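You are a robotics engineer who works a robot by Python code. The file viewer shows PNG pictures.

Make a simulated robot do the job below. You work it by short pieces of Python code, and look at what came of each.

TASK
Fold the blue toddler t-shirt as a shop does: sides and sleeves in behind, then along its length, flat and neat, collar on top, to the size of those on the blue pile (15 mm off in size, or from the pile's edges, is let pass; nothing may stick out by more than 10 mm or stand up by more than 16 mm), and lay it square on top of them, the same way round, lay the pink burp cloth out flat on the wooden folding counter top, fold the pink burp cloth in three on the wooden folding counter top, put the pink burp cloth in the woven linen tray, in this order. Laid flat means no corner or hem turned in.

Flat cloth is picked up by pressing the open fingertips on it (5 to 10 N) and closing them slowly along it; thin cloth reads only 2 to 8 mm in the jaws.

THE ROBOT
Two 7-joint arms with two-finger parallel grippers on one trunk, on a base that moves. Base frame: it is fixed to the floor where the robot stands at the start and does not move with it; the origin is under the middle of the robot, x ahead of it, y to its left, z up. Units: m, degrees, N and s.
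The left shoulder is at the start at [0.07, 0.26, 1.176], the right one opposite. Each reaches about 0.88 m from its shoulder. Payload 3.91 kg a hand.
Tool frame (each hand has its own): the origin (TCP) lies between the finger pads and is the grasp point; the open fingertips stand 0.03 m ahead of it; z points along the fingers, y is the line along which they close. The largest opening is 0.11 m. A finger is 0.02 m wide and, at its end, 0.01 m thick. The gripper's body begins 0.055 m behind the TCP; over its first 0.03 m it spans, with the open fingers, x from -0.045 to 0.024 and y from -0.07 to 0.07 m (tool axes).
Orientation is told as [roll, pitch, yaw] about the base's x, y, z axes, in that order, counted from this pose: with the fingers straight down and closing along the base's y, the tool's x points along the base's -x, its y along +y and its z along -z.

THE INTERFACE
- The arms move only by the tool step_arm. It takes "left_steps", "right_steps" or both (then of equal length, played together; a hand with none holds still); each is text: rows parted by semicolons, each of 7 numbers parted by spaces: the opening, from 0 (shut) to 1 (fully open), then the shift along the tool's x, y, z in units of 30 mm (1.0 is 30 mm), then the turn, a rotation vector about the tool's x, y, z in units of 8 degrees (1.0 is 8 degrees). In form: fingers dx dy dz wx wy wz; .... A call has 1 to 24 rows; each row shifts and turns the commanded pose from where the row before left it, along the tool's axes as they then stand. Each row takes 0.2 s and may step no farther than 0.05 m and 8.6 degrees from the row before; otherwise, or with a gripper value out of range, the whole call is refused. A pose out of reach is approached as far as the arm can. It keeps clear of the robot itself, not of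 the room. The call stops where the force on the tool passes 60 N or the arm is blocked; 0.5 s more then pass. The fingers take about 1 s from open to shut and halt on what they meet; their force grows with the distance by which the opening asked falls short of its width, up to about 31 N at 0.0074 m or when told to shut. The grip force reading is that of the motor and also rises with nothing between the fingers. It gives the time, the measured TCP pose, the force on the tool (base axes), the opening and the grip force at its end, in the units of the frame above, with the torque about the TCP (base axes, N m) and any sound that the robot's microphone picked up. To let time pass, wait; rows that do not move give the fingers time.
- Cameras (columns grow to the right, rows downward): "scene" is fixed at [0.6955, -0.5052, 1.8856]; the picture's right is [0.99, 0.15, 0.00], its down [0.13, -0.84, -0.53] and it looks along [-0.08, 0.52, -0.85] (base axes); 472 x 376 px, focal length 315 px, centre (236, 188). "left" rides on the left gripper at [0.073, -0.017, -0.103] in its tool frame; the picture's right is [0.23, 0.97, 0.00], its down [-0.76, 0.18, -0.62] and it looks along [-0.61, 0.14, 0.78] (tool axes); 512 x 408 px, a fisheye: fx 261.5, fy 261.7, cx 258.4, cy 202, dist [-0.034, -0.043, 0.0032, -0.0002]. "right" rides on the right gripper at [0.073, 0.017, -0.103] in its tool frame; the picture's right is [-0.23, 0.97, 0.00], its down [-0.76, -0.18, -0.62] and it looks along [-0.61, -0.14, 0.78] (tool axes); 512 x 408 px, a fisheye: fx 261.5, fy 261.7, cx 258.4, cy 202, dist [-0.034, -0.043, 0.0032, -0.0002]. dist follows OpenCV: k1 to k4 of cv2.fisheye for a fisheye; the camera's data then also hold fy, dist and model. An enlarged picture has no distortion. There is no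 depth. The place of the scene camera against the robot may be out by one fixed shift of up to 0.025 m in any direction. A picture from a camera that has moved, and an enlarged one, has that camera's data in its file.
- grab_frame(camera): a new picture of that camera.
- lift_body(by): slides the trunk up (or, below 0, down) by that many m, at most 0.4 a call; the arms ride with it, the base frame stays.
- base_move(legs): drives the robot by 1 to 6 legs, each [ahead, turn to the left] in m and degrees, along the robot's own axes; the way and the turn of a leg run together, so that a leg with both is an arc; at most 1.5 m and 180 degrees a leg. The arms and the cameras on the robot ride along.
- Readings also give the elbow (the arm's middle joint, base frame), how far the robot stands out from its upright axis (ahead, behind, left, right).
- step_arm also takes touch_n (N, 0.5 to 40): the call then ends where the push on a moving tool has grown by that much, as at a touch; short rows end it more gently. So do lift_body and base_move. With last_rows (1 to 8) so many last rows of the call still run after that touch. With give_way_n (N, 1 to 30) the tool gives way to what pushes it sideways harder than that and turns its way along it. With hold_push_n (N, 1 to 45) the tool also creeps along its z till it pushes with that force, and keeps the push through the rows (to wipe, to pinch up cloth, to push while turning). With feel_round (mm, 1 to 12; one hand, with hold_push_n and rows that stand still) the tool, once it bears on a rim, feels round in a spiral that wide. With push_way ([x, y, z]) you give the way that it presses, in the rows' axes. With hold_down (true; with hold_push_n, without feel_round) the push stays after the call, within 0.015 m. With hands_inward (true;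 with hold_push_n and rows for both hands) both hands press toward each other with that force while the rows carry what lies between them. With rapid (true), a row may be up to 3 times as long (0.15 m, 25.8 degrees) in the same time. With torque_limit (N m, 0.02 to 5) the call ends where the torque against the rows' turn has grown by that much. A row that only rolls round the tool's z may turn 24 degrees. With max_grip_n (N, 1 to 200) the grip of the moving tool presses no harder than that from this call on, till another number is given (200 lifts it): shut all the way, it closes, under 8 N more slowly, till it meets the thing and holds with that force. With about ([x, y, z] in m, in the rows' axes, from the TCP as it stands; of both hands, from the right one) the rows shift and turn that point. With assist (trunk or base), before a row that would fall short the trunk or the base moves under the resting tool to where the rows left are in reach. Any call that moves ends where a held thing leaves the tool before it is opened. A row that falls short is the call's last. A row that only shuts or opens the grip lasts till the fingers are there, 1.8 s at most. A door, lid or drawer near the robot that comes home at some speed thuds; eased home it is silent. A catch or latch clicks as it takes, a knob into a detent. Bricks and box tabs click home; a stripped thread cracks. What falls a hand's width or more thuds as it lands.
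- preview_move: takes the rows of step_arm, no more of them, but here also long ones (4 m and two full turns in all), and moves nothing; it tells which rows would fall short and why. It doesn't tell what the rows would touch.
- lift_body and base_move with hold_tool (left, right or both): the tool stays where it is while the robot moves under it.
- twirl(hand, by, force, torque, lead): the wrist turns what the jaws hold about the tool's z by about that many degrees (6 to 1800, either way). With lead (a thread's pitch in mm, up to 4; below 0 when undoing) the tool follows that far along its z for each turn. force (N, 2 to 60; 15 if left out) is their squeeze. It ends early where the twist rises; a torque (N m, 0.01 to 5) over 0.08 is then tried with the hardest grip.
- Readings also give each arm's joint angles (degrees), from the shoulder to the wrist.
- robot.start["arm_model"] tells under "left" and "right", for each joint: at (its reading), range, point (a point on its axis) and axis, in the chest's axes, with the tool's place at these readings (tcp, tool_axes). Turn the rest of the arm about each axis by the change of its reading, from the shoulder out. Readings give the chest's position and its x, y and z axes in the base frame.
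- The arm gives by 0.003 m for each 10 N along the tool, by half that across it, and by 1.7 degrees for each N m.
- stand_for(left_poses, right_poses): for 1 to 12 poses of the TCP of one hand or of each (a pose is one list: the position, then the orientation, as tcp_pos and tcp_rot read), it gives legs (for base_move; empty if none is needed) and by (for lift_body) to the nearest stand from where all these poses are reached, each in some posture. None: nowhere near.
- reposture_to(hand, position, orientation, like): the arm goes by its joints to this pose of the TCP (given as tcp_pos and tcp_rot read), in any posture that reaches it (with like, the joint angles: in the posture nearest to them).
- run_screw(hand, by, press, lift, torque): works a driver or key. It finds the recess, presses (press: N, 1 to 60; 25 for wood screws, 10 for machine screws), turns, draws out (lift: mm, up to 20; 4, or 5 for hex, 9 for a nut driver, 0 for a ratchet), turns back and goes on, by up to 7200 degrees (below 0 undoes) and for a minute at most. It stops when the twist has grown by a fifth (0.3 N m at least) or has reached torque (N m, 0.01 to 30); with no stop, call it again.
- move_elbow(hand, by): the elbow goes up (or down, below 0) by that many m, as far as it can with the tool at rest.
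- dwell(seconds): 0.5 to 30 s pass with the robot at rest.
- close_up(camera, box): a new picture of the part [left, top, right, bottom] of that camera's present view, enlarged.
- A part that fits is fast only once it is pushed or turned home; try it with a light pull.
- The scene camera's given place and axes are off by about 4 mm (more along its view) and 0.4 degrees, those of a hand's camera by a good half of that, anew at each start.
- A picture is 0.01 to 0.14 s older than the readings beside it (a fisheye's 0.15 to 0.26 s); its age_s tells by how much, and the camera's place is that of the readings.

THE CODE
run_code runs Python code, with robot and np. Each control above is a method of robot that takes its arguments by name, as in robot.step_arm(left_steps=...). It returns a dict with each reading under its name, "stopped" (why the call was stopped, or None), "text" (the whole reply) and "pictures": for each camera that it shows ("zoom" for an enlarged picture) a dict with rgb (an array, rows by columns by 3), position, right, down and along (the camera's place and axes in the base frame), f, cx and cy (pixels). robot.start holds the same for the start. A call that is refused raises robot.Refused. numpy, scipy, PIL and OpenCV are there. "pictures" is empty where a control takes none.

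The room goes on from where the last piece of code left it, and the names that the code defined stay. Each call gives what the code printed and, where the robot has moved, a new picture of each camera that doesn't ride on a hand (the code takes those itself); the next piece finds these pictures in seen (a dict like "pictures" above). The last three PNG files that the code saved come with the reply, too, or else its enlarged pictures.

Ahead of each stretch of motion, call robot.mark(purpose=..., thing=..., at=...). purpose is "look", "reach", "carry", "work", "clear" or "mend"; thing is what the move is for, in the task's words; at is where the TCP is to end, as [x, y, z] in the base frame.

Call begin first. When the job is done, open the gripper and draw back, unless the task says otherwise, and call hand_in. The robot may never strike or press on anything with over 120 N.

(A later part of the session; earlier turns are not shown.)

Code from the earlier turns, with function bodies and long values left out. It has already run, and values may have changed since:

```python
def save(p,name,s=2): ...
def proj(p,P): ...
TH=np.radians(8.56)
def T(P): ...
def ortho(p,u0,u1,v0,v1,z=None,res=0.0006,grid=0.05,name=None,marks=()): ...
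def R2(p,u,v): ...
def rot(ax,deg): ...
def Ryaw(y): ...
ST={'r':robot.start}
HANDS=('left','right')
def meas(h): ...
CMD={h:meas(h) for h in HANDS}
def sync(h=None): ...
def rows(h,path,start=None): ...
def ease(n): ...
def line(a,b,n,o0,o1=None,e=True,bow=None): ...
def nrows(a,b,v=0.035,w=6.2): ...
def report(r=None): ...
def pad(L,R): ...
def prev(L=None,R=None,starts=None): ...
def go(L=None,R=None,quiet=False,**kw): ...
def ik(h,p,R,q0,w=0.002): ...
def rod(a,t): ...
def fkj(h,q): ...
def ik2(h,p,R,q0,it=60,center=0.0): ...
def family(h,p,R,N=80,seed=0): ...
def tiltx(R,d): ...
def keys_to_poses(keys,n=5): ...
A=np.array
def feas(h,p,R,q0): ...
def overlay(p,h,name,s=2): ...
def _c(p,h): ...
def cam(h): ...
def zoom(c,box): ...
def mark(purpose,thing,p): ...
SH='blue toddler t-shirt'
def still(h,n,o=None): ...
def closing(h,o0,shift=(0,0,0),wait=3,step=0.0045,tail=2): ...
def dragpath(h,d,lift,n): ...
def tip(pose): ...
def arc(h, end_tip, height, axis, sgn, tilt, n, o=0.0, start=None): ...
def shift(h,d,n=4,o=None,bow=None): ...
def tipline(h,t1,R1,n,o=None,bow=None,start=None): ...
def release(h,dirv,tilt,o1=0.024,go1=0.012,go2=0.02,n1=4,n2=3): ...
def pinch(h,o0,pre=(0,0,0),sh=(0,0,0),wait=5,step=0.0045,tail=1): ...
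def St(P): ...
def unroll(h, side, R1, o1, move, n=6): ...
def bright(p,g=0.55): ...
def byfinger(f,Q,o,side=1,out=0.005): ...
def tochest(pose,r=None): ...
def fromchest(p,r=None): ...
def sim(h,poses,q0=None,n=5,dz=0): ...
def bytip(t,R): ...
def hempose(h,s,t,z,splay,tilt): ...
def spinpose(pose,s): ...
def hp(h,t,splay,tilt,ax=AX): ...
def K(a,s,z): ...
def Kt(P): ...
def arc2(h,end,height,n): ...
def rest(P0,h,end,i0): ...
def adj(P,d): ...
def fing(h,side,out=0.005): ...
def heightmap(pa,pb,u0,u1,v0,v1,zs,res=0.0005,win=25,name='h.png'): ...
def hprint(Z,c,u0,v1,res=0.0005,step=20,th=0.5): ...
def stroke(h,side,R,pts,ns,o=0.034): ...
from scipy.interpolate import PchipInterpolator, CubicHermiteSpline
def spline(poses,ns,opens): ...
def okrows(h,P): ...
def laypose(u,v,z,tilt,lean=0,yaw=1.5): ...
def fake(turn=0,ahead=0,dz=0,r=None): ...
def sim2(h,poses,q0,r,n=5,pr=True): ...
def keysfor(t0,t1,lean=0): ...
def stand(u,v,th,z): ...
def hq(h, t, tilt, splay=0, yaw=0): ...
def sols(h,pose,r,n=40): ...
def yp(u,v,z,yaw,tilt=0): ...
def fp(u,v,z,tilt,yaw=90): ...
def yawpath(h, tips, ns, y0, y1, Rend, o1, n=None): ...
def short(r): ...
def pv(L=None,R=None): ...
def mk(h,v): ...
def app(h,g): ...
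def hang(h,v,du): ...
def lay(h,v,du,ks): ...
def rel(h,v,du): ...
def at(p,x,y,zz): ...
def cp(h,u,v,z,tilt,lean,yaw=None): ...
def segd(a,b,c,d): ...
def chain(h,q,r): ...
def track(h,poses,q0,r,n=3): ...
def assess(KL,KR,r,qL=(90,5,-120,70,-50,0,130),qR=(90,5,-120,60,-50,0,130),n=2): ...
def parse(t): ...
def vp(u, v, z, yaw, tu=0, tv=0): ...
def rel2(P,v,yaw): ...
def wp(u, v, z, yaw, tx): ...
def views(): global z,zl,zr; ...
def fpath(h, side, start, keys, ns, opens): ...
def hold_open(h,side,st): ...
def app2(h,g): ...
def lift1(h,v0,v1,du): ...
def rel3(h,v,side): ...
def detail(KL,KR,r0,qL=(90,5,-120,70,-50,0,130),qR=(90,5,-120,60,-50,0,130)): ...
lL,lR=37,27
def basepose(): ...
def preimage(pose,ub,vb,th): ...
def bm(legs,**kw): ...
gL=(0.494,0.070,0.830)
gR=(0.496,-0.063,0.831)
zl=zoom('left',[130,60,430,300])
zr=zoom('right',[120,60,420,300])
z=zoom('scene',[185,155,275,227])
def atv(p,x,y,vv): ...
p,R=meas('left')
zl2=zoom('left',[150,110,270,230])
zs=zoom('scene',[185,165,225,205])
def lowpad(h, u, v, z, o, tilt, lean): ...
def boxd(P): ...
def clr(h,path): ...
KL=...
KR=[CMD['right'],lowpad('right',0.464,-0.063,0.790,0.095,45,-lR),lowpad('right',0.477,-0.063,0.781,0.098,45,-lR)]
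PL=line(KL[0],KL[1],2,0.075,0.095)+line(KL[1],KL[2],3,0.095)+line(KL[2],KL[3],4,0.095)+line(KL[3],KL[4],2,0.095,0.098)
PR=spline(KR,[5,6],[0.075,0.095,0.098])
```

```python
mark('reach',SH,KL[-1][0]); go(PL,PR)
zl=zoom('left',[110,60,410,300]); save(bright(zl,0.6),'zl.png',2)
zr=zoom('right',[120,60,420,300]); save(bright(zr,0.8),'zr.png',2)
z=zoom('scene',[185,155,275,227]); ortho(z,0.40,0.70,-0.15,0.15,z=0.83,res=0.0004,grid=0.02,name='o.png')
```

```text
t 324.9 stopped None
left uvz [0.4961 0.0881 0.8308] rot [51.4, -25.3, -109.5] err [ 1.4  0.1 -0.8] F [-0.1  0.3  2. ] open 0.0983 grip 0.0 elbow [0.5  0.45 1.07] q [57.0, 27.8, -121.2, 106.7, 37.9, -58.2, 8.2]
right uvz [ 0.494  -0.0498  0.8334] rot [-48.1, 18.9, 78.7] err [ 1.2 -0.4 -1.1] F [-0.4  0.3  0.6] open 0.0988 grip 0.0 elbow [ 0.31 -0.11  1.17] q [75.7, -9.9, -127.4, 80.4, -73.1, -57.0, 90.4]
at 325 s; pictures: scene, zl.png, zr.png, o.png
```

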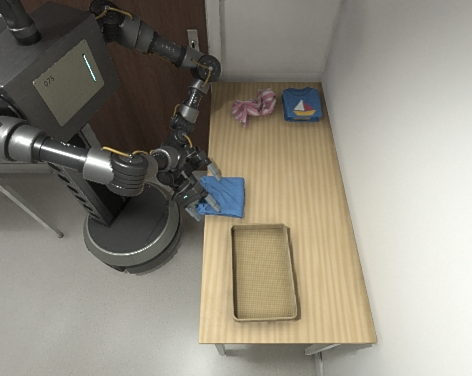

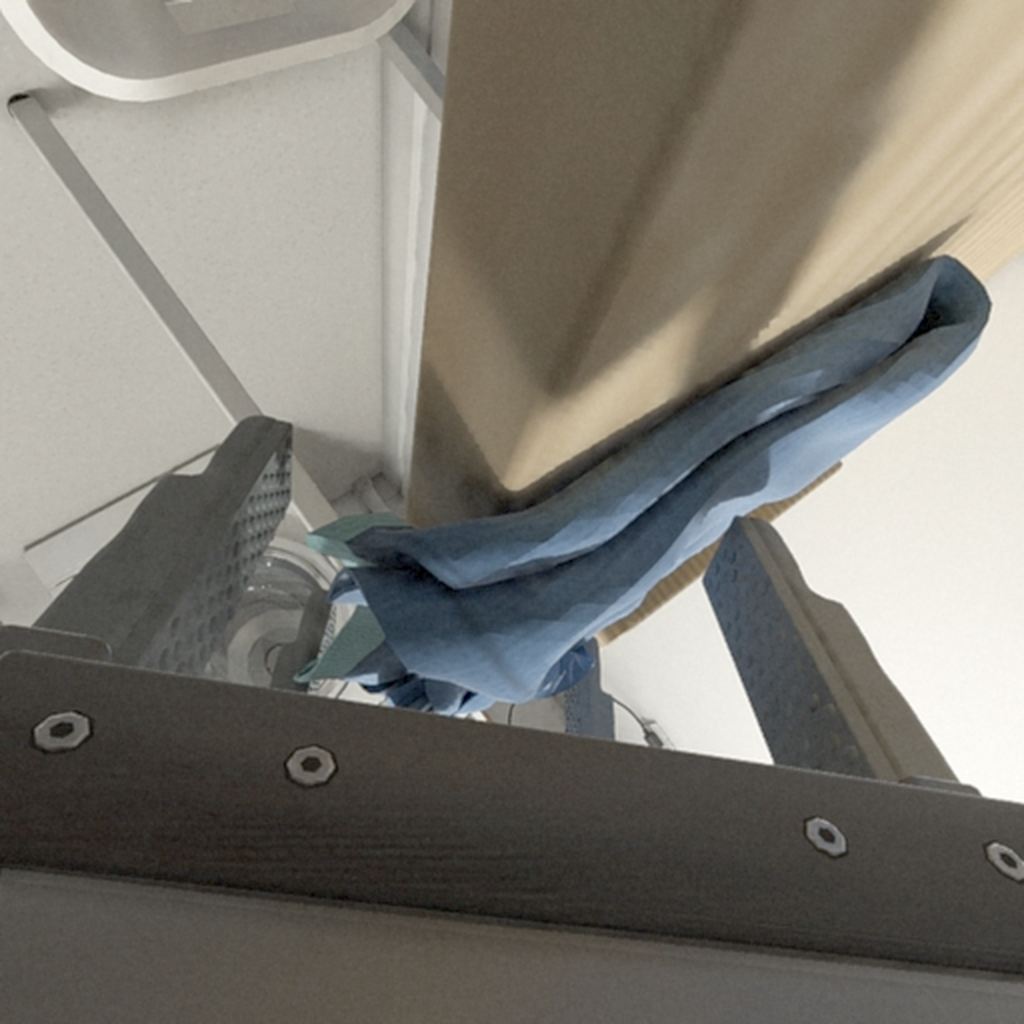

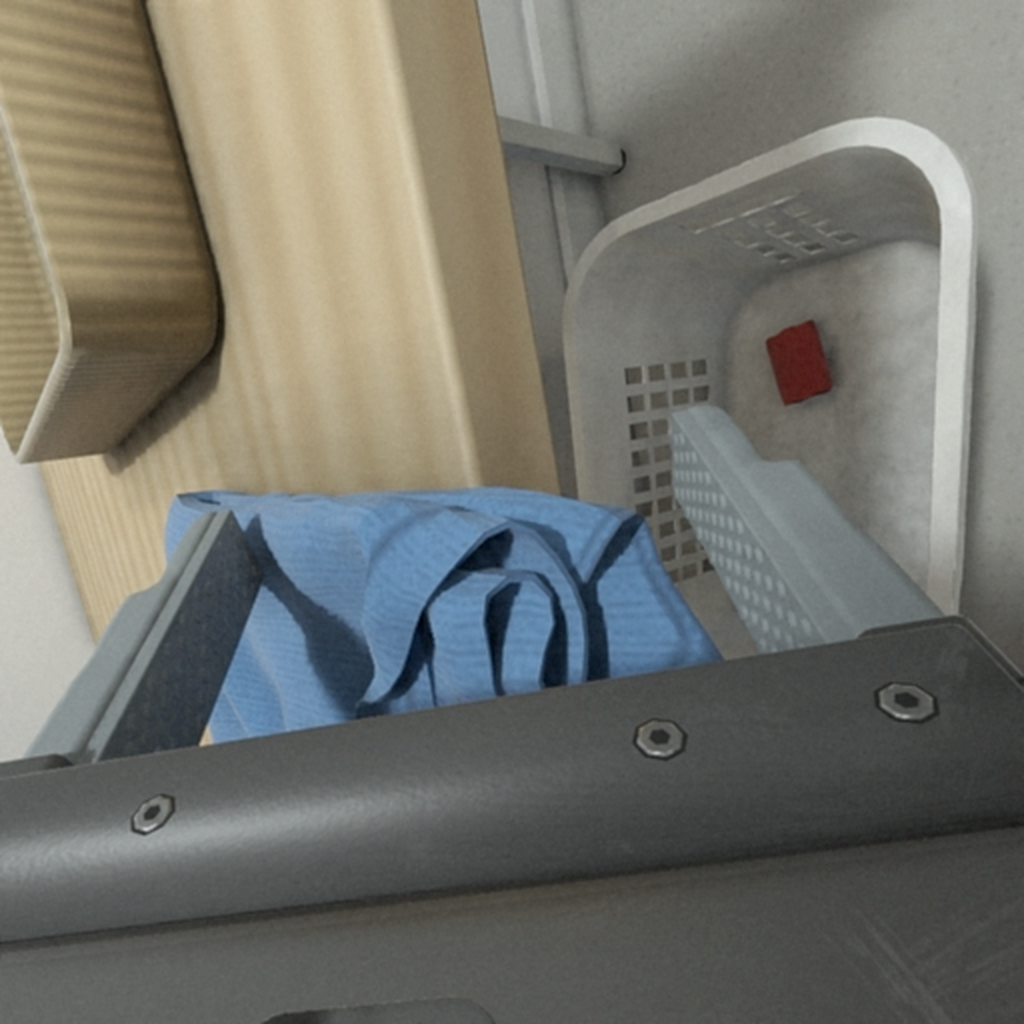

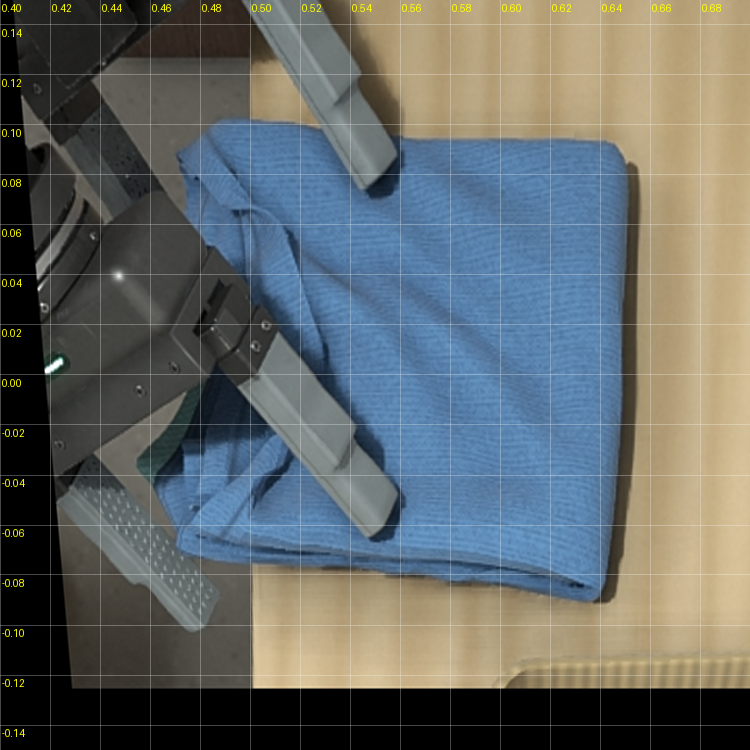

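```python
f=lambda a:[float(x) for x in a]
for nm,(x,y) in dict(mint=(308,540),sh=(350,545),shc=(400,535),hemc=(352,570),hem2=(410,672),hem3=(530,698),flap=(333,595),edge=(510,515),nose=(990,300)).items():
    print(nm,[f(atv(zl,x,y,v)) for v in (0.065,0.08,0.095)])
for nm,(x,y) in dict(shc=(642,517),sh2=(715,655),hemc=(510,527),flap=(585,660),edge=(480,487)).items():
    print(nm,[f(atv(zr,x,y,v)) for v in (-0.072,-0.06,-0.045)])
```

```text
mint [[0.4713, 0.065, 0.7939], [0.4698, 0.08, 0.799], [0.4683, 0.095, 0.804]]
sh [[0.4783, 0.065, 0.7999], [0.476, 0.08, 0.8043], [0.4738, 0.095, 0.8088]]
shc [[0.4889, 0.065, 0.804], [0.4856, 0.08, 0.808], [0.4822, 0.095, 0.812]]
hemc [[0.4754, 0.065, 0.805], [0.4734, 0.08, 0.8089], [0.4715, 0.095, 0.8128]]
hem2 [[0.4727, 0.065, 0.8311], [0.4711, 0.08, 0.8323], [0.4694, 0.095, 0.8335]]
hem3 [[0.4911, 0.065, 0.8514], [0.4875, 0.08, 0.8505], [0.4839, 0.095, 0.8495]]
flap [[0.4688, 0.065, 0.8074], [0.4676, 0.08, 0.8111], [0.4663, 0.095, 0.8148]]
edge [[0.5135, 0.065, 0.8141], [0.5076, 0.08, 0.8171], [0.5017, 0.095, 0.82]]
nose [[0.6834, 0.065, 0.84], [0.6597, 0.08, 0.8402], [0.6361, 0.095, 0.8405]]
shc [[0.3667, -0.072, 0.9471], [0.4359, -0.06, 0.8507], [0.5223, -0.045, 0.7301]]
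sh2 [[0.3859, -0.072, 0.9222], [0.4052, -0.06, 0.8906], [0.4292, -0.045, 0.8511]]
hemc [[0.3509, -0.072, 0.9499], [0.4612, -0.06, 0.8462], [0.599, -0.045, 0.7166]]
flap [[0.3832, -0.072, 0.9212], [0.4095, -0.06, 0.8923], [0.4424, -0.045, 0.8562]]
edge [[0.0799, -0.072, 1.1856], [0.8953, -0.06, 0.4687], [1.9146, -0.045, -0.4274]]
at 325 s; pictures: none, as the robot has not moved
```

```python
gL=(0.4945,0.074,0.8315); gR=(0.496,-0.058,0.8315)
def scoop(h,g,lean):
    K=[CMD[h],lowpad(h,0.483,g[1],0.793,0.08,45,lean),lowpad(h,0.485,g[1],0.810,0.056,45,lean),lowpad(h,0.488,g[1],0.823,0.03,45,lean),hq(h,g,45,lean)]
    return spline(K,[2,2,2,3],[0.098,0.08,0.056,0.03,0.0])
PL=scoop('left',gL,lL); PR=scoop('right',gR,-lR)
PL+= [PL[-1]]*2; PR+=[PR[-1]]*2
print(clr('left',PL)[:,2:].T); print(clr('right',PR)[:,2:].T); print(pv(PL,PR))
mark('reach',SH,PL[-1][0]); go(PL,PR)
zl=zoom('left',[110,60,410,300]); save(bright(zl,0.6),'zl.png',2)
zr=zoom('right',[120,60,420,300]); save(bright(zr,0.8),'zr.png',2)
z=zoom('scene',[185,155,275,227]); ortho(z,0.40,0.70,-0.15,0.15,z=0.83,res=0.0004,grid=0.02,name='o.png')
```

```text
[[0.0158 0.0127 0.0114 0.0107 0.0095 0.0077 0.0058 0.0052 0.0064 0.0064
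  0.0064]
 [0.8448 0.8453 0.8458 0.8453 0.8432 0.84   0.8356 0.8311 0.8272 0.8272
  0.8272]]
[[0.0168 0.0138 0.0124 0.0118 0.0106 0.0088 0.0065 0.0059 0.0073 0.0073
  0.0073]
 [0.8464 0.8464 0.8468 0.8464 0.8443 0.841  0.8366 0.8321 0.8283 0.8283
  0.8283]]
OK
t 327.4 stopped None
left uvz [0.4793 0.0921 0.849 ] rot [51.5, -25.4, -109.5] err [1.8 0.  0.6] F [0.2 0.1 5.9] open 0.0077 grip 17.8 elbow [0.5  0.44 1.08] q [57.4, 27.3, -123.5, 111.3, 46.1, -61.6, 1.5]
right uvz [ 0.4783 -0.0451  0.8497] rot [-48.3, 18.7, 78.8] err [ 1.2 -0.7 -0.7] F [0.6 0.4 3.1] open 0.0073 grip 25.0 elbow [ 0.31 -0.11  1.17] q [76.0, -9.6, -125.1, 85.2, -81.6, -58.5, 98.1]
at 328 s; pictures: scene, zl.png, zr.png, o.png
```

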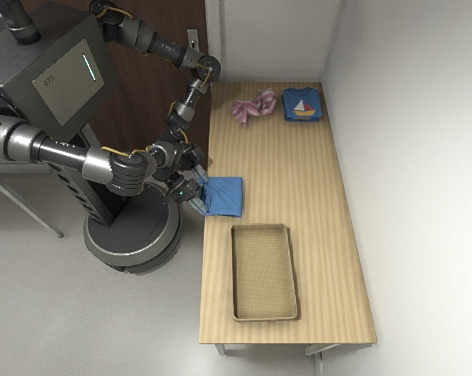

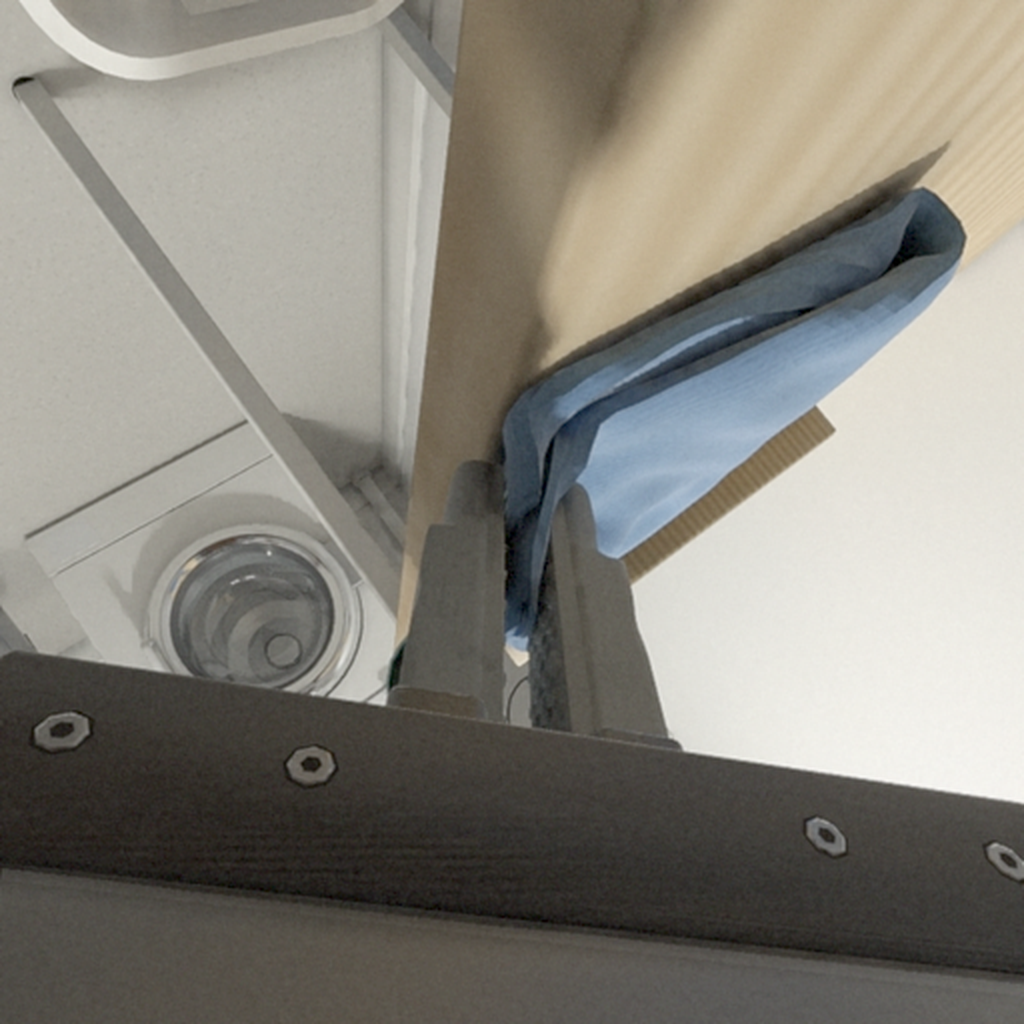

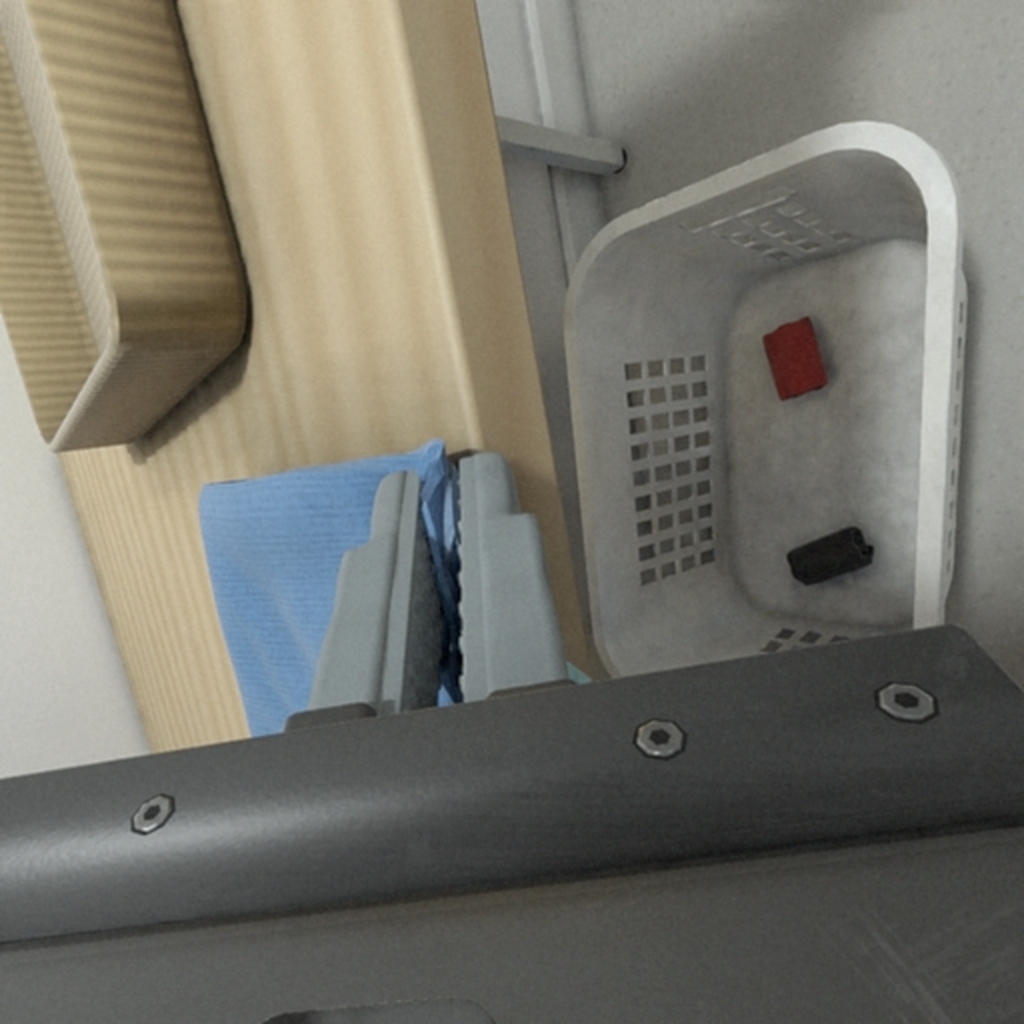

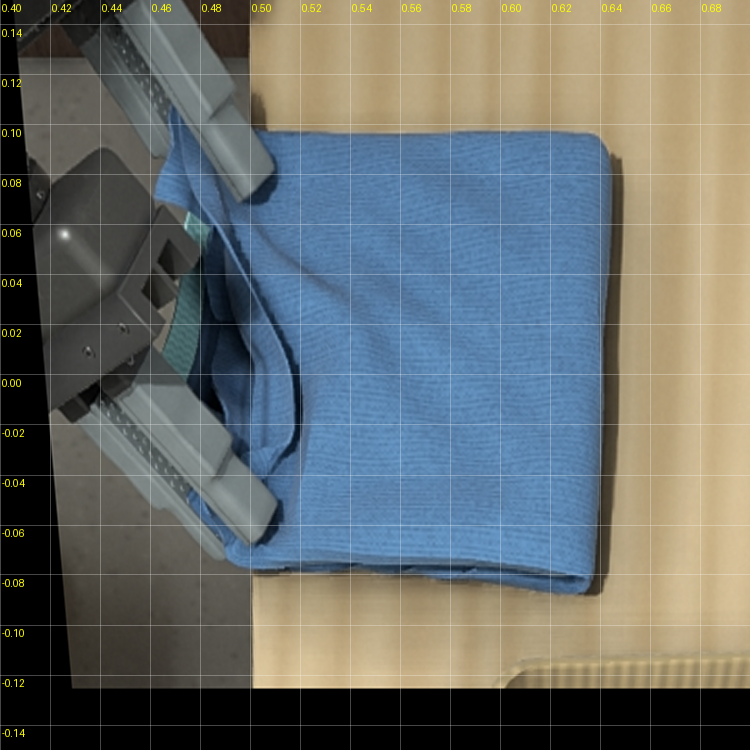

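```python
print(ST['r']['chest position'], basepose(), np.round(T(basepose()[0]),3), basepose()[1]-np.degrees(TH))
def arc_end(u,v,th,d,a):
    if abs(a)<1e-6: return u+d*np.cos(np.radians(th)),v+d*np.sin(np.radians(th)),th
    r=d/np.radians(a); t0=np.radians(th); t1=np.radians(th+a)
    return u+r*(np.sin(t1)-np.sin(t0)),v-r*(np.cos(t1)-np.cos(t0)),th+a
b0=T(basepose()[0]); h0=basepose()[1]-np.degrees(TH)
qL=ST['r']['left_joint angles']; qR=ST['r']['right_joint angles']
cz=ST['r']['chest position'][2]
for turn in (40,45,50):
    ub,vb,th=arc_end(b0[0],b0[1],h0,0.258,turn); print('--- stand',round(ub,3),round(vb,3),round(th,1))
    HL=cp('left',0.862,0.385,1.06,10,37); HR=cp('right',0.994,0.385,1.06,10,27)
    pL=preimage(HL,ub,vb,th); pR=preimage(HR,ub,vb,th); print('pre',np.round(T(tip(pL)),3),np.round(T(tip(pR)),3))
    KL=[CMD['left'],hq('left',(0.50,0.074,0.92),30,lL),pL]; KR=[CMD['right'],hq('right',(0.50,-0.058,0.92),30,-lR),pR]
    s_,a,b=assess(KL,KR,ST['r'],qL,qR,n=3); print({k:float(v) for k,v in s_.items()})
    for z_ in (cz,1.24):
        r1=stand(ub,vb,th,z_)
        FL=[HL,cp('left',0.862,0.40,1.01,12,37),cp('left',0.862,0.47,0.945,28,37),cp('left',0.862,0.541,0.882,38,37),cp('left',0.862,0.595,0.888,43,37)]
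        FR=[HR,cp('right',0.994,0.40,1.01,12,27),cp('right',0.994,0.47,0.945,28,27),cp('right',0.994,0.541,0.882,38,27),cp('right',0.994,0.595,0.888,43,27)]
        detail(FL,FR,r1,a[-1][0],b[-1][0])
```

```text
[ 0.689 -0.113  1.06 ]
{'eL': 0.0001, 'eR': 0.0002, 'mL': 10.0, 'mR': 7.0, 'd': 0.006, 'wall': 0.128}
{'eL': 0.0001, 'eR': 0.0837, 'mL': 10.0, 'mR': 0.0, 'd': -0.007, 'wall': 0.011}
left [ 106    3 -108   94  -71  -24  162] 0.0001 elbow [0.61 0.55 1.37] umax fing 0.871 vmax upper 0.618 zmin cam 1.097
left [ 100    3 -110   92  -70  -30  160] 0.0001 elbow [0.62 0.56 1.33] umax fing 0.871 vmax upper 0.624 zmin cam 1.046
left [  94    1 -121   87  -71  -38  155] 0.0001 elbow [0.62 0.54 1.29] umax fing 0.871 vmax upper 0.61 zmin body 0.961
left [  84    5 -121   79  -68  -50  142] 0.0 elbow [0.61 0.57 1.22] umax fing 0.871 vmax upper 0.638 zmin body 0.883
left [  82   12 -117   79  -67  -56  131] 0.0 elbow [0.59 0.61 1.21] umax fing 0.871 vmax upper 0.679 zmin body 0.881
right [ 102  -11 -118   39  -60    8  -16] 0.0001 elbow [0.71 0.16 1.34] umax cam 1.024 vmax body 0.455 zmin body 1.099
right [  95  -12 -116   35  -57    5  -18] 0.0001 elbow [0.71 0.16 1.3 ] umax cam 1.024 vmax body 0.467 zmin body 1.046
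right [  84  -16 -115   23  -38    6  -17] 0.0001 elbow [0.69 0.18 1.23] umax cam 1.024 vmax body 0.51 zmin body 0.96
right [  72  -23 -147    6  -12   20   15] 0.0418 elbow [0.65 0.21 1.14] umax cam 1.015 vmax body 0.526 zmin body 0.89
right [  72  -23 -147    6   -9   17   20] 0.0837 elbow [0.65 0.21 1.14] umax cam 1.014 vmax body 0.532 zmin body 0.893
{'eL': 0.0001, 'eR': 0.0502, 'mL': 9.0, 'mR': 0.0, 'd': -0.021, 'wall': 0.022}
left [ 111    3 -108   94  -71  -19  163] 0.0001 elbow [0.6  0.55 1.36] umax fing 0.871 vmax upper 0.615 zmin cam 1.097
left [ 105    3 -110   94  -70  -25  161] 0.0001 elbow [0.61 0.56 1.33] umax fing 0.871 vmax upper 0.622 zmin cam 1.046
left [ 100    0 -122   90  -72  -33  158] 0.0001 elbow [0.62 0.54 1.29] umax fing 0.871 vmax upper 0.606 zmin body 0.961
left [  90    4 -125   83  -71  -45  148] 0.0001 elbow [0.62 0.57 1.22] umax fing 0.871 vmax upper 0.632 zmin body 0.883
left [  89   10 -124   83  -71  -50  141] 0.0001 elbow [0.6  0.6  1.22] umax fing 0.871 vmax upper 0.668 zmin body 0.881
right [ 106  -12 -120   39  -61   13  -15] 0.0001 elbow [0.7  0.16 1.32] umax cam 1.024 vmax body 0.455 zmin body 1.099
right [ 100  -12 -118   36  -58    8  -15] 0.0001 elbow [0.71 0.16 1.29] umax cam 1.024 vmax body 0.467 zmin body 1.046
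right [  88  -14 -112   30  -41    3  -16] 0.0001 elbow [0.71 0.17 1.22] umax cam 1.024 vmax body 0.51 zmin body 0.96
right [  78  -23 -147   15  -12   16   16] 0.0211 elbow [0.66 0.21 1.14] umax cam 1.01 vmax body 0.549 zmin body 0.884
right [  79  -23 -147   19   -6   10   21] 0.0502 elbow [0.66 0.21 1.15] umax cam 0.995 vmax body 0.568 zmin body 0.887
--- stand 0.254 0.209 20.2
pre [ 0.557 -0.086  1.06 ] [ 0.65 -0.18  1.06]
{'eL': 0.0001, 'eR': 0.0002, 'mL': 14.0, 'mR': 7.0, 'd': 0.025, 'wall': 0.128}
{'eL': 0.0001, 'eR': 0.0357, 'mL': 14.0, 'mR': 0.0, 'd': 0.002, 'wall': 0.01}
left [ 105   -5 -107   86  -69  -22  157] 0.0001 elbow [0.59 0.55 1.36] umax fing 0.871 vmax upper 0.612 zmin cam 1.097
left [  99   -4 -109   85  -68  -28  154] 0.0 elbow [0.6  0.55 1.32] umax fing 0.871 vmax upper 0.619 zmin cam 1.046
left [  92   -6 -117   79  -70  -38  148] 0.0001 elbow [0.6  0.55 1.28] umax fing 0.871 vmax upper 0.611 zmin body 0.961
left [  82   -1 -118   72  -66  -50  133] 0.0 elbow [0.59 0.57 1.21] umax fing 0.871 vmax upper 0.639 zmin body 0.883
left [  79    6 -112   72  -64  -57  122] 0.0 elbow [0.57 0.62 1.2 ] umax fing 0.871 vmax upper 0.68 zmin body 0.881
right [ 105    1 -117   56  -60    2   -8] 0.0 elbow [0.75 0.14 1.36] umax cam 1.025 vmax body 0.456 zmin body 1.099
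right [  98    0 -115   53  -57   -2  -10] 0.0 elbow [0.75 0.14 1.32] umax cam 1.025 vmax body 0.467 zmin body 1.046
right [  86    0 -108   46  -40   -8  -14] 0.0 elbow [0.75 0.15 1.24] umax cam 1.025 vmax body 0.51 zmin body 0.96
right [  76  -17 -147   17  -11   14   17] 0.0055 elbow [0.68 0.22 1.16] umax cam 1.021 vmax body 0.56 zmin body 0.883
right [  78  -18 -147   22   -7    9   23] 0.0357 elbow [0.68 0.23 1.18] umax cam 1.004 vmax body 0.583 zmin body 0.89
{'eL': 0.0001, 'eR': 0.0229, 'mL': 13.0, 'mR': 0.0, 'd': -0.001, 'wall': 0.018}
left [ 110   -5 -107   87  -69  -17  158] 0.0001 elbow [0.58 0.54 1.36] umax fing 0.871 vmax upper 0.608 zmin cam 1.097
left [ 104   -4 -109   87  -68  -23  157] 0.0 elbow [0.59 0.55 1.32] umax fing 0.871 vmax upper 0.616 zmin cam 1.046
left [  98   -6 -119   83  -71  -32  152] 0.0001 elbow [0.6  0.54 1.28] umax fing 0.871 vmax upper 0.606 zmin body 0.961
left [  88   -2 -121   76  -69  -45  141] 0.0 elbow [0.59 0.57 1.21] umax fing 0.871 vmax upper 0.634 zmin body 0.883
left [  87    4 -118   76  -69  -51  132] 0.0 elbow [0.58 0.61 1.2 ] umax fing 0.871 vmax upper 0.672 zmin body 0.881
right [ 108    0 -118   56  -61    6   -8] 0.0 elbow [0.74 0.14 1.35] umax cam 1.025 vmax body 0.456 zmin body 1.099
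right [ 102    0 -116   54  -58    1   -8] 0.0 elbow [0.75 0.14 1.31] umax cam 1.025 vmax body 0.467 zmin body 1.046
right [  90    0 -109   50  -42   -7  -10] 0.0 elbow [0.75 0.14 1.23] umax cam 1.025 vmax body 0.51 zmin body 0.96
right [  78  -14 -114   18  -26    6  -14] 0.0001 elbow [0.69 0.22 1.15] umax cam 1.024 vmax body 0.564 zmin body 0.882
right [  73  -23 -147    2  -11   22   19] 0.0229 elbow [0.65 0.25 1.11] umax cam 1.011 vmax body 0.593 zmin body 0.886
--- stand 0.253 0.22 25.2
pre [ 0.521 -0.141  1.06 ] [ 0.605 -0.243  1.06 ]
{'eL': 0.0001, 'eR': 0.0002, 'mL': 12.0, 'mR': 7.0, 'd': 0.032, 'wall': 0.128}
{'eL': 0.0001, 'eR': 0.0042, 'mL': 11.0, 'mR': 0.0, 'd': 0.026, 'wall': 0.007}
left [ 103  -12 -104   78  -69  -22  151] 0.0001 elbow [0.57 0.54 1.35] umax fing 0.871 vmax upper 0.606 zmin cam 1.097
left [  96  -11 -105   77  -67  -28  147] 0.0 elbow [0.58 0.55 1.31] umax fing 0.871 vmax upper 0.615 zmin cam 1.046
left [  88  -11 -110   71  -70  -41  138] 0.0001 elbow [0.58 0.55 1.25] umax fing 0.871 vmax upper 0.615 zmin body 0.961
left [  78   -6 -110   64  -62  -54  120] 0.0 elbow [0.56 0.58 1.19] umax fing 0.871 vmax upper 0.643 zmin body 0.883
left [  76    1 -105   66  -58  -60  108] 0.0 elbow [0.54 0.62 1.17] umax fing 0.871 vmax upper 0.683 zmin body 0.881
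right [ 107   11 -118   68  -60   -2   -3] 0.0 elbow [0.77 0.13 1.37] umax cam 1.025 vmax body 0.456 zmin body 1.099
right [ 100   11 -116   66  -57   -7   -4] 0.0 elbow [0.78 0.13 1.33] umax cam 1.025 vmax body 0.467 zmin body 1.046
right [  88   11 -109   60  -40  -13   -9] 0.0 elbow [0.78 0.14 1.25] umax cam 1.025 vmax body 0.51 zmin body 0.96
right [  75    1 -105   37  -25   -8  -18] 0.0 elbow [0.74 0.19 1.17] umax cam 1.025 vmax body 0.564 zmin body 0.882
right [  71  -16 -147    6   -8   17   20] 0.0042 elbow [0.67 0.27 1.14] umax cam 1.022 vmax body 0.607 zmin body 0.881
{'eL': 0.0001, 'eR': 0.0002, 'mL': 11.0, 'mR': 14.0, 'd': 0.032, 'wall': 0.013}
left [ 108  -12 -104   79  -69  -17  153] 0.0001 elbow [0.56 0.54 1.35] umax fing 0.871 vmax upper 0.602 zmin cam 1.097
left [ 102  -11 -106   79  -68  -23  150] 0.0 elbow [0.57 0.55 1.31] umax fing 0.871 vmax upper 0.611 zmin cam 1.046
left [  95  -12 -113   74  -71  -34  143] 0.0001 elbow [0.58 0.54 1.26] umax fing 0.871 vmax upper 0.609 zmin body 0.961
left [  84   -7 -114   68  -67  -48  129] 0.0 elbow [0.57 0.57 1.19] umax fing 0.871 vmax upper 0.639 zmin body 0.883
left [  82   -1 -110   69  -66  -55  119] 0.0 elbow [0.55 0.61 1.18] umax fing 0.871 vmax upper 0.677 zmin body 0.881
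right [ 111   11 -119   68  -62    2   -3] 0.0 elbow [0.77 0.13 1.36] umax cam 1.025 vmax body 0.456 zmin body 1.099
right [ 105   10 -117   67  -58   -3   -3] 0.0 elbow [0.78 0.13 1.32] umax cam 1.025 vmax body 0.467 zmin body 1.046
right [  92   11 -110   63  -42  -12   -6] 0.0 elbow [0.78 0.13 1.24] umax cam 1.025 vmax body 0.51 zmin body 0.96
right [  80    3 -106   44  -28  -10  -14] 0.0 elbow [0.76 0.18 1.16] umax cam 1.025 vmax body 0.564 zmin body 0.882
right [  76   -9 -104   22  -24    0  -18] 0.0002 elbow [0.71 0.24 1.15] umax cam 1.024 vmax body 0.61 zmin body 0.88
at 328 s; pictures: none, as the robot has not moved
```

```python
def pair(uc,vc_,z,yaw,tilt,hs=0.066,dz=0.0):
    c,s=np.cos(np.radians(yaw)),np.sin(np.radians(yaw))
    return hq('left',(uc-hs*s,vc_+hs*c,z+dz/2),tilt,lL,yaw),hq('right',(uc+hs*s,vc_-hs*c,z-dz/2),tilt,-lR,yaw)
def pairpath(keys,ns,opens=None,hs=0.066):
    ks=np.r_[0,np.cumsum(ns)]; X=A(keys,float)
    d=PchipInterpolator(ks,X).derivative()(ks); d[0]=0.4*(X[1]-X[0])/ns[0]; d[-1]=0.4*(X[-1]-X[-2])/ns[-1]
    P=CubicHermiteSpline(ks,X,d); O=PchipInterpolator(ks,A(opens if opens is not None else [0]*len(keys),float))
    L=[];R=[]
    for k in range(1,ks[-1]+1):
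        x=P(k); a,b=pair(*x[:5],hs=hs,dz=x[5] if len(x)>5 else 0); L.append((a[0],a[1],float(O(k)))); R.append((b[0],b[1],float(O(k))))
    return L,R
ub,vb,th=arc_end(b0[0],b0[1],h0,0.258,50)
HL=cp('left',0.862,0.385,1.07,10,37); HR=cp('right',0.994,0.385,1.07,10,27)
pL=preimage(HL,ub,vb,th); pR=preimage(HR,ub,vb,th)
cc=(T(tip(pL))+T(tip(pR)))/2; print(cc)
keys=[(0.4952,0.008,0.8315,0,45,0),(0.515,0.006,0.91,0,32,0.002),(0.53,-0.03,1.02,9,17,0.005),(cc[0],cc[1],1.07,40,10,0.006)]
PL,PR=pairpath(keys,[5,6,9])
print(okrows('left',PL),okrows('right',PR),pv(PL,PR))
```

```text
[ 0.56307579 -0.19204733  1.07      ]
(np.float64(0.0265), np.float64(4.37)) (np.float64(0.0238), np.float64(4.37)) OK
at 328 s; pictures: scene
```

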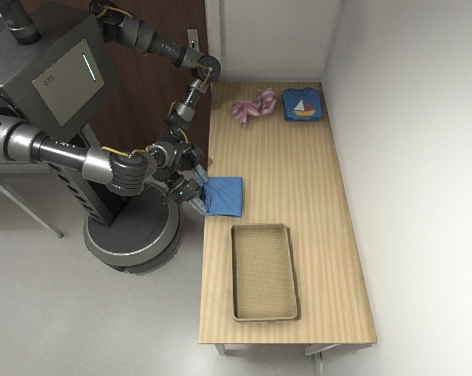

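```python
mark('carry',SH,PL[-1][0]); go(PL,PR)
s=cam('scene'); save(s,'s.png',2)
l=cam('left'); r_=cam('right'); save(np.hstack([bright(l,0.65),bright(r_,0.7)]),'lr.png',1.6)
z=zoom('scene',[180,140,300,260]); save(bright(z,0.8),'z.png',2)
```

```text
t 332.4 stopped None
left uvz [ 0.5076 -0.1313  1.0955] rot [12.2, -36.0, -48.8] err [ 1.7 -1.  -1.1] F [ 0.4 -0.1  1.2] open 0.0071 grip 16.0 elbow [0.46 0.18 1.33] q [99.6, -10.5, -95.5, 76.6, -74.9, -25.6, 147.2]
right uvz [ 0.5945 -0.2366  1.0915] rot [-11.3, 26.7, 133.5] err [ 1.3 -1.5 -1.8] F [-0.3  0.1  0.4] open 0.0069 grip 23.5 elbow [ 0.27 -0.23  1.39] q [110.0, 9.9, -124.4, 69.8, -56.1, 2.1, 0.4]
at 333 s; pictures: scene, s.png, lr.png, z.png
```

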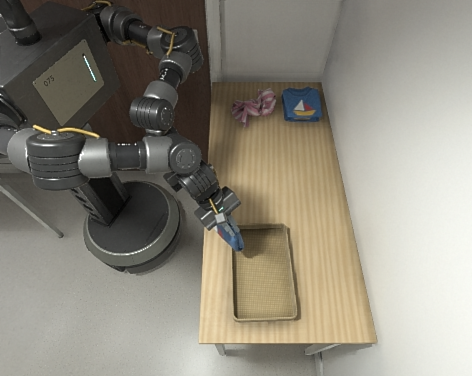

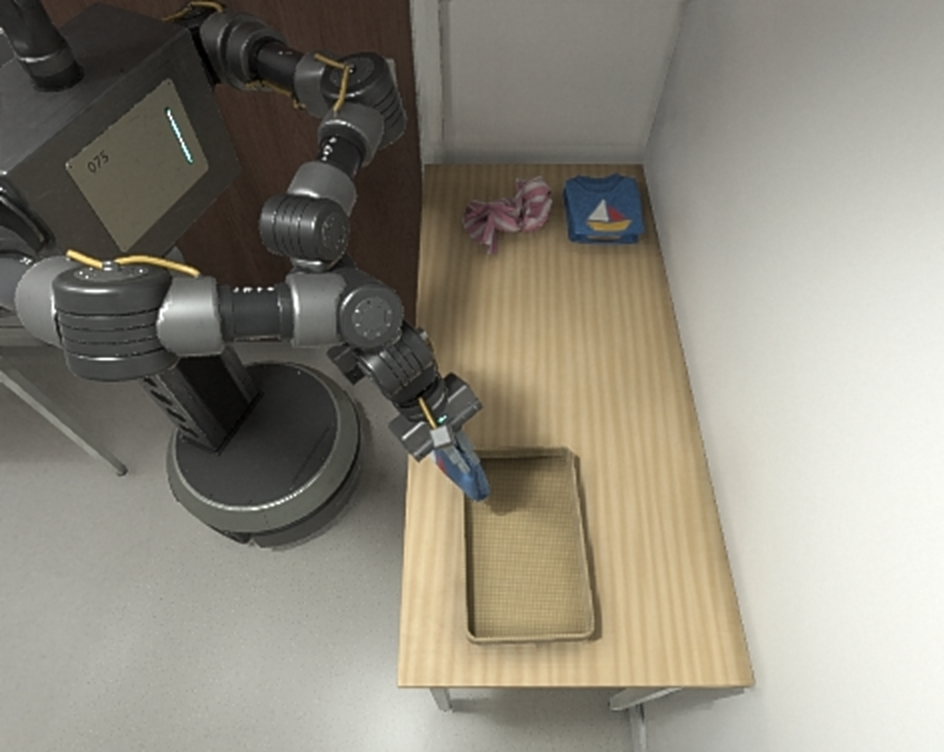

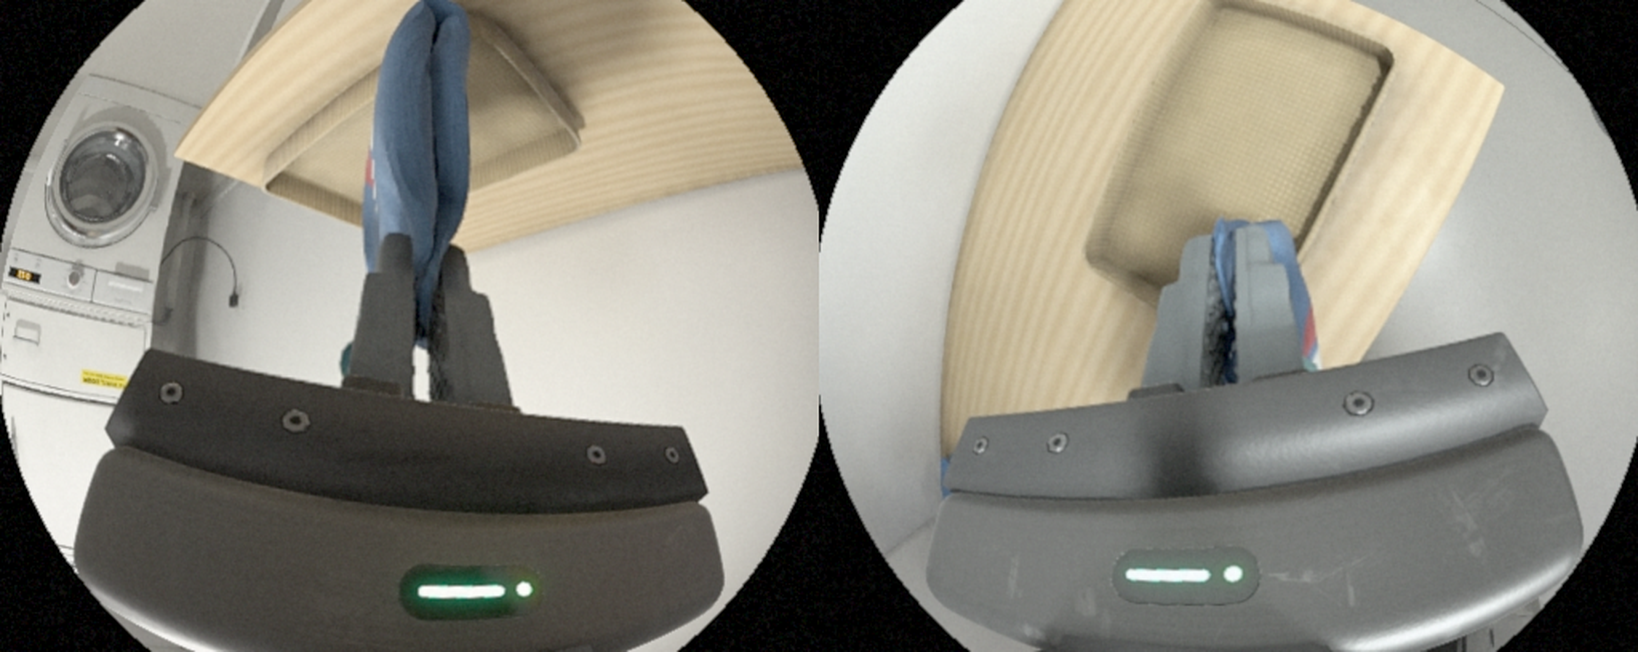

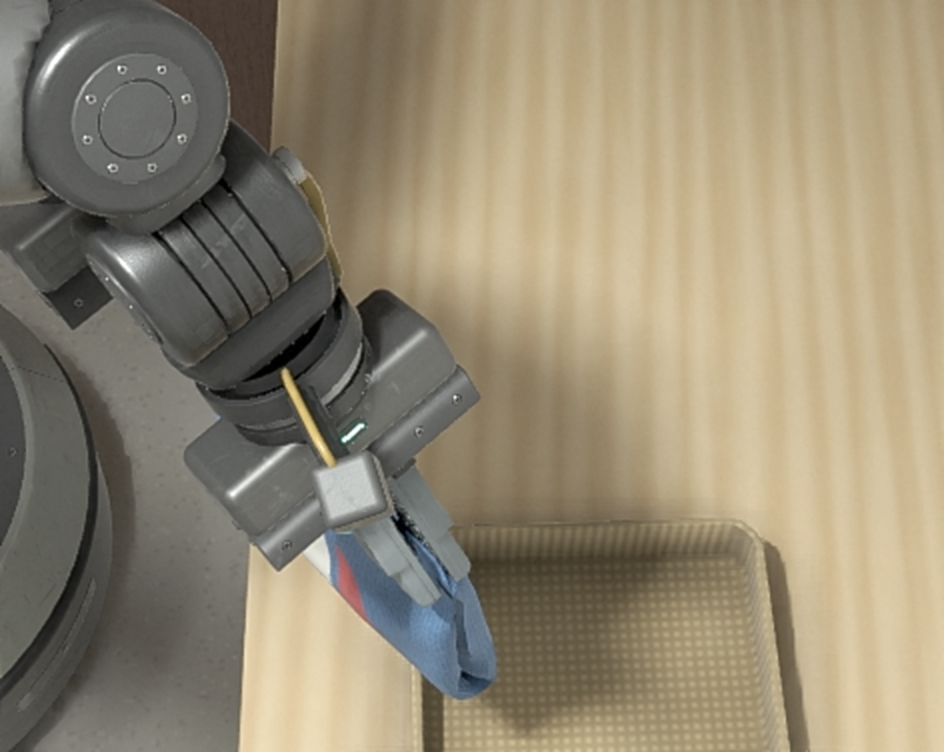

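```python
mark('carry',SH,HL[0]); bm([[0.254,50]])
for h in HANDS: print(h,np.round(T(tip(CMD[h])),4),np.round(T(CMD[h][1][:,2]),3))
s=cam('scene'); save(s,'s.png',2)
l=cam('left'); r_=cam('right'); save(np.hstack([bright(l,0.65),bright(r_,0.7)]),'lr.png',1.6)
z=zoom('scene',[250,35,360,135]); save(bright(z,0.8),'z.png',2)
```

```text
t 335.8 stopped None
left uvz [0.8375 0.3608 1.0954] rot [12.3, -36.1, -0.3] err [0. 0. 0.] F [0.1 0.3 1.6] open 0.0071 grip 16.1 elbow [0.57 0.53 1.33] q [99.6, -10.7, -95.4, 76.5, -75.2, -25.7, 147.6]
right uvz [0.9741 0.3558 1.0915] rot [-11.1, 26.5, -177.9] err [0. 0. 0.] F [0.  0.1 0.6] open 0.0069 grip 22.5 elbow [0.75 0.11 1.39] q [109.9, 9.8, -124.4, 69.5, -56.1, 2.5, -0.1]
base [0.239 0.214 0.   ] 23.64 [0.2041, 0.2507, 1.2758] [0.76, 0.28, 0.33, 0.38]
left [0.8556 0.3644 1.0717] [ 0.602  0.122 -0.789]
right [0.9878 0.36   1.0652] [ 0.457  0.142 -0.878]
at 337 s; pictures: scene, s.png, lr.png, z.png
```

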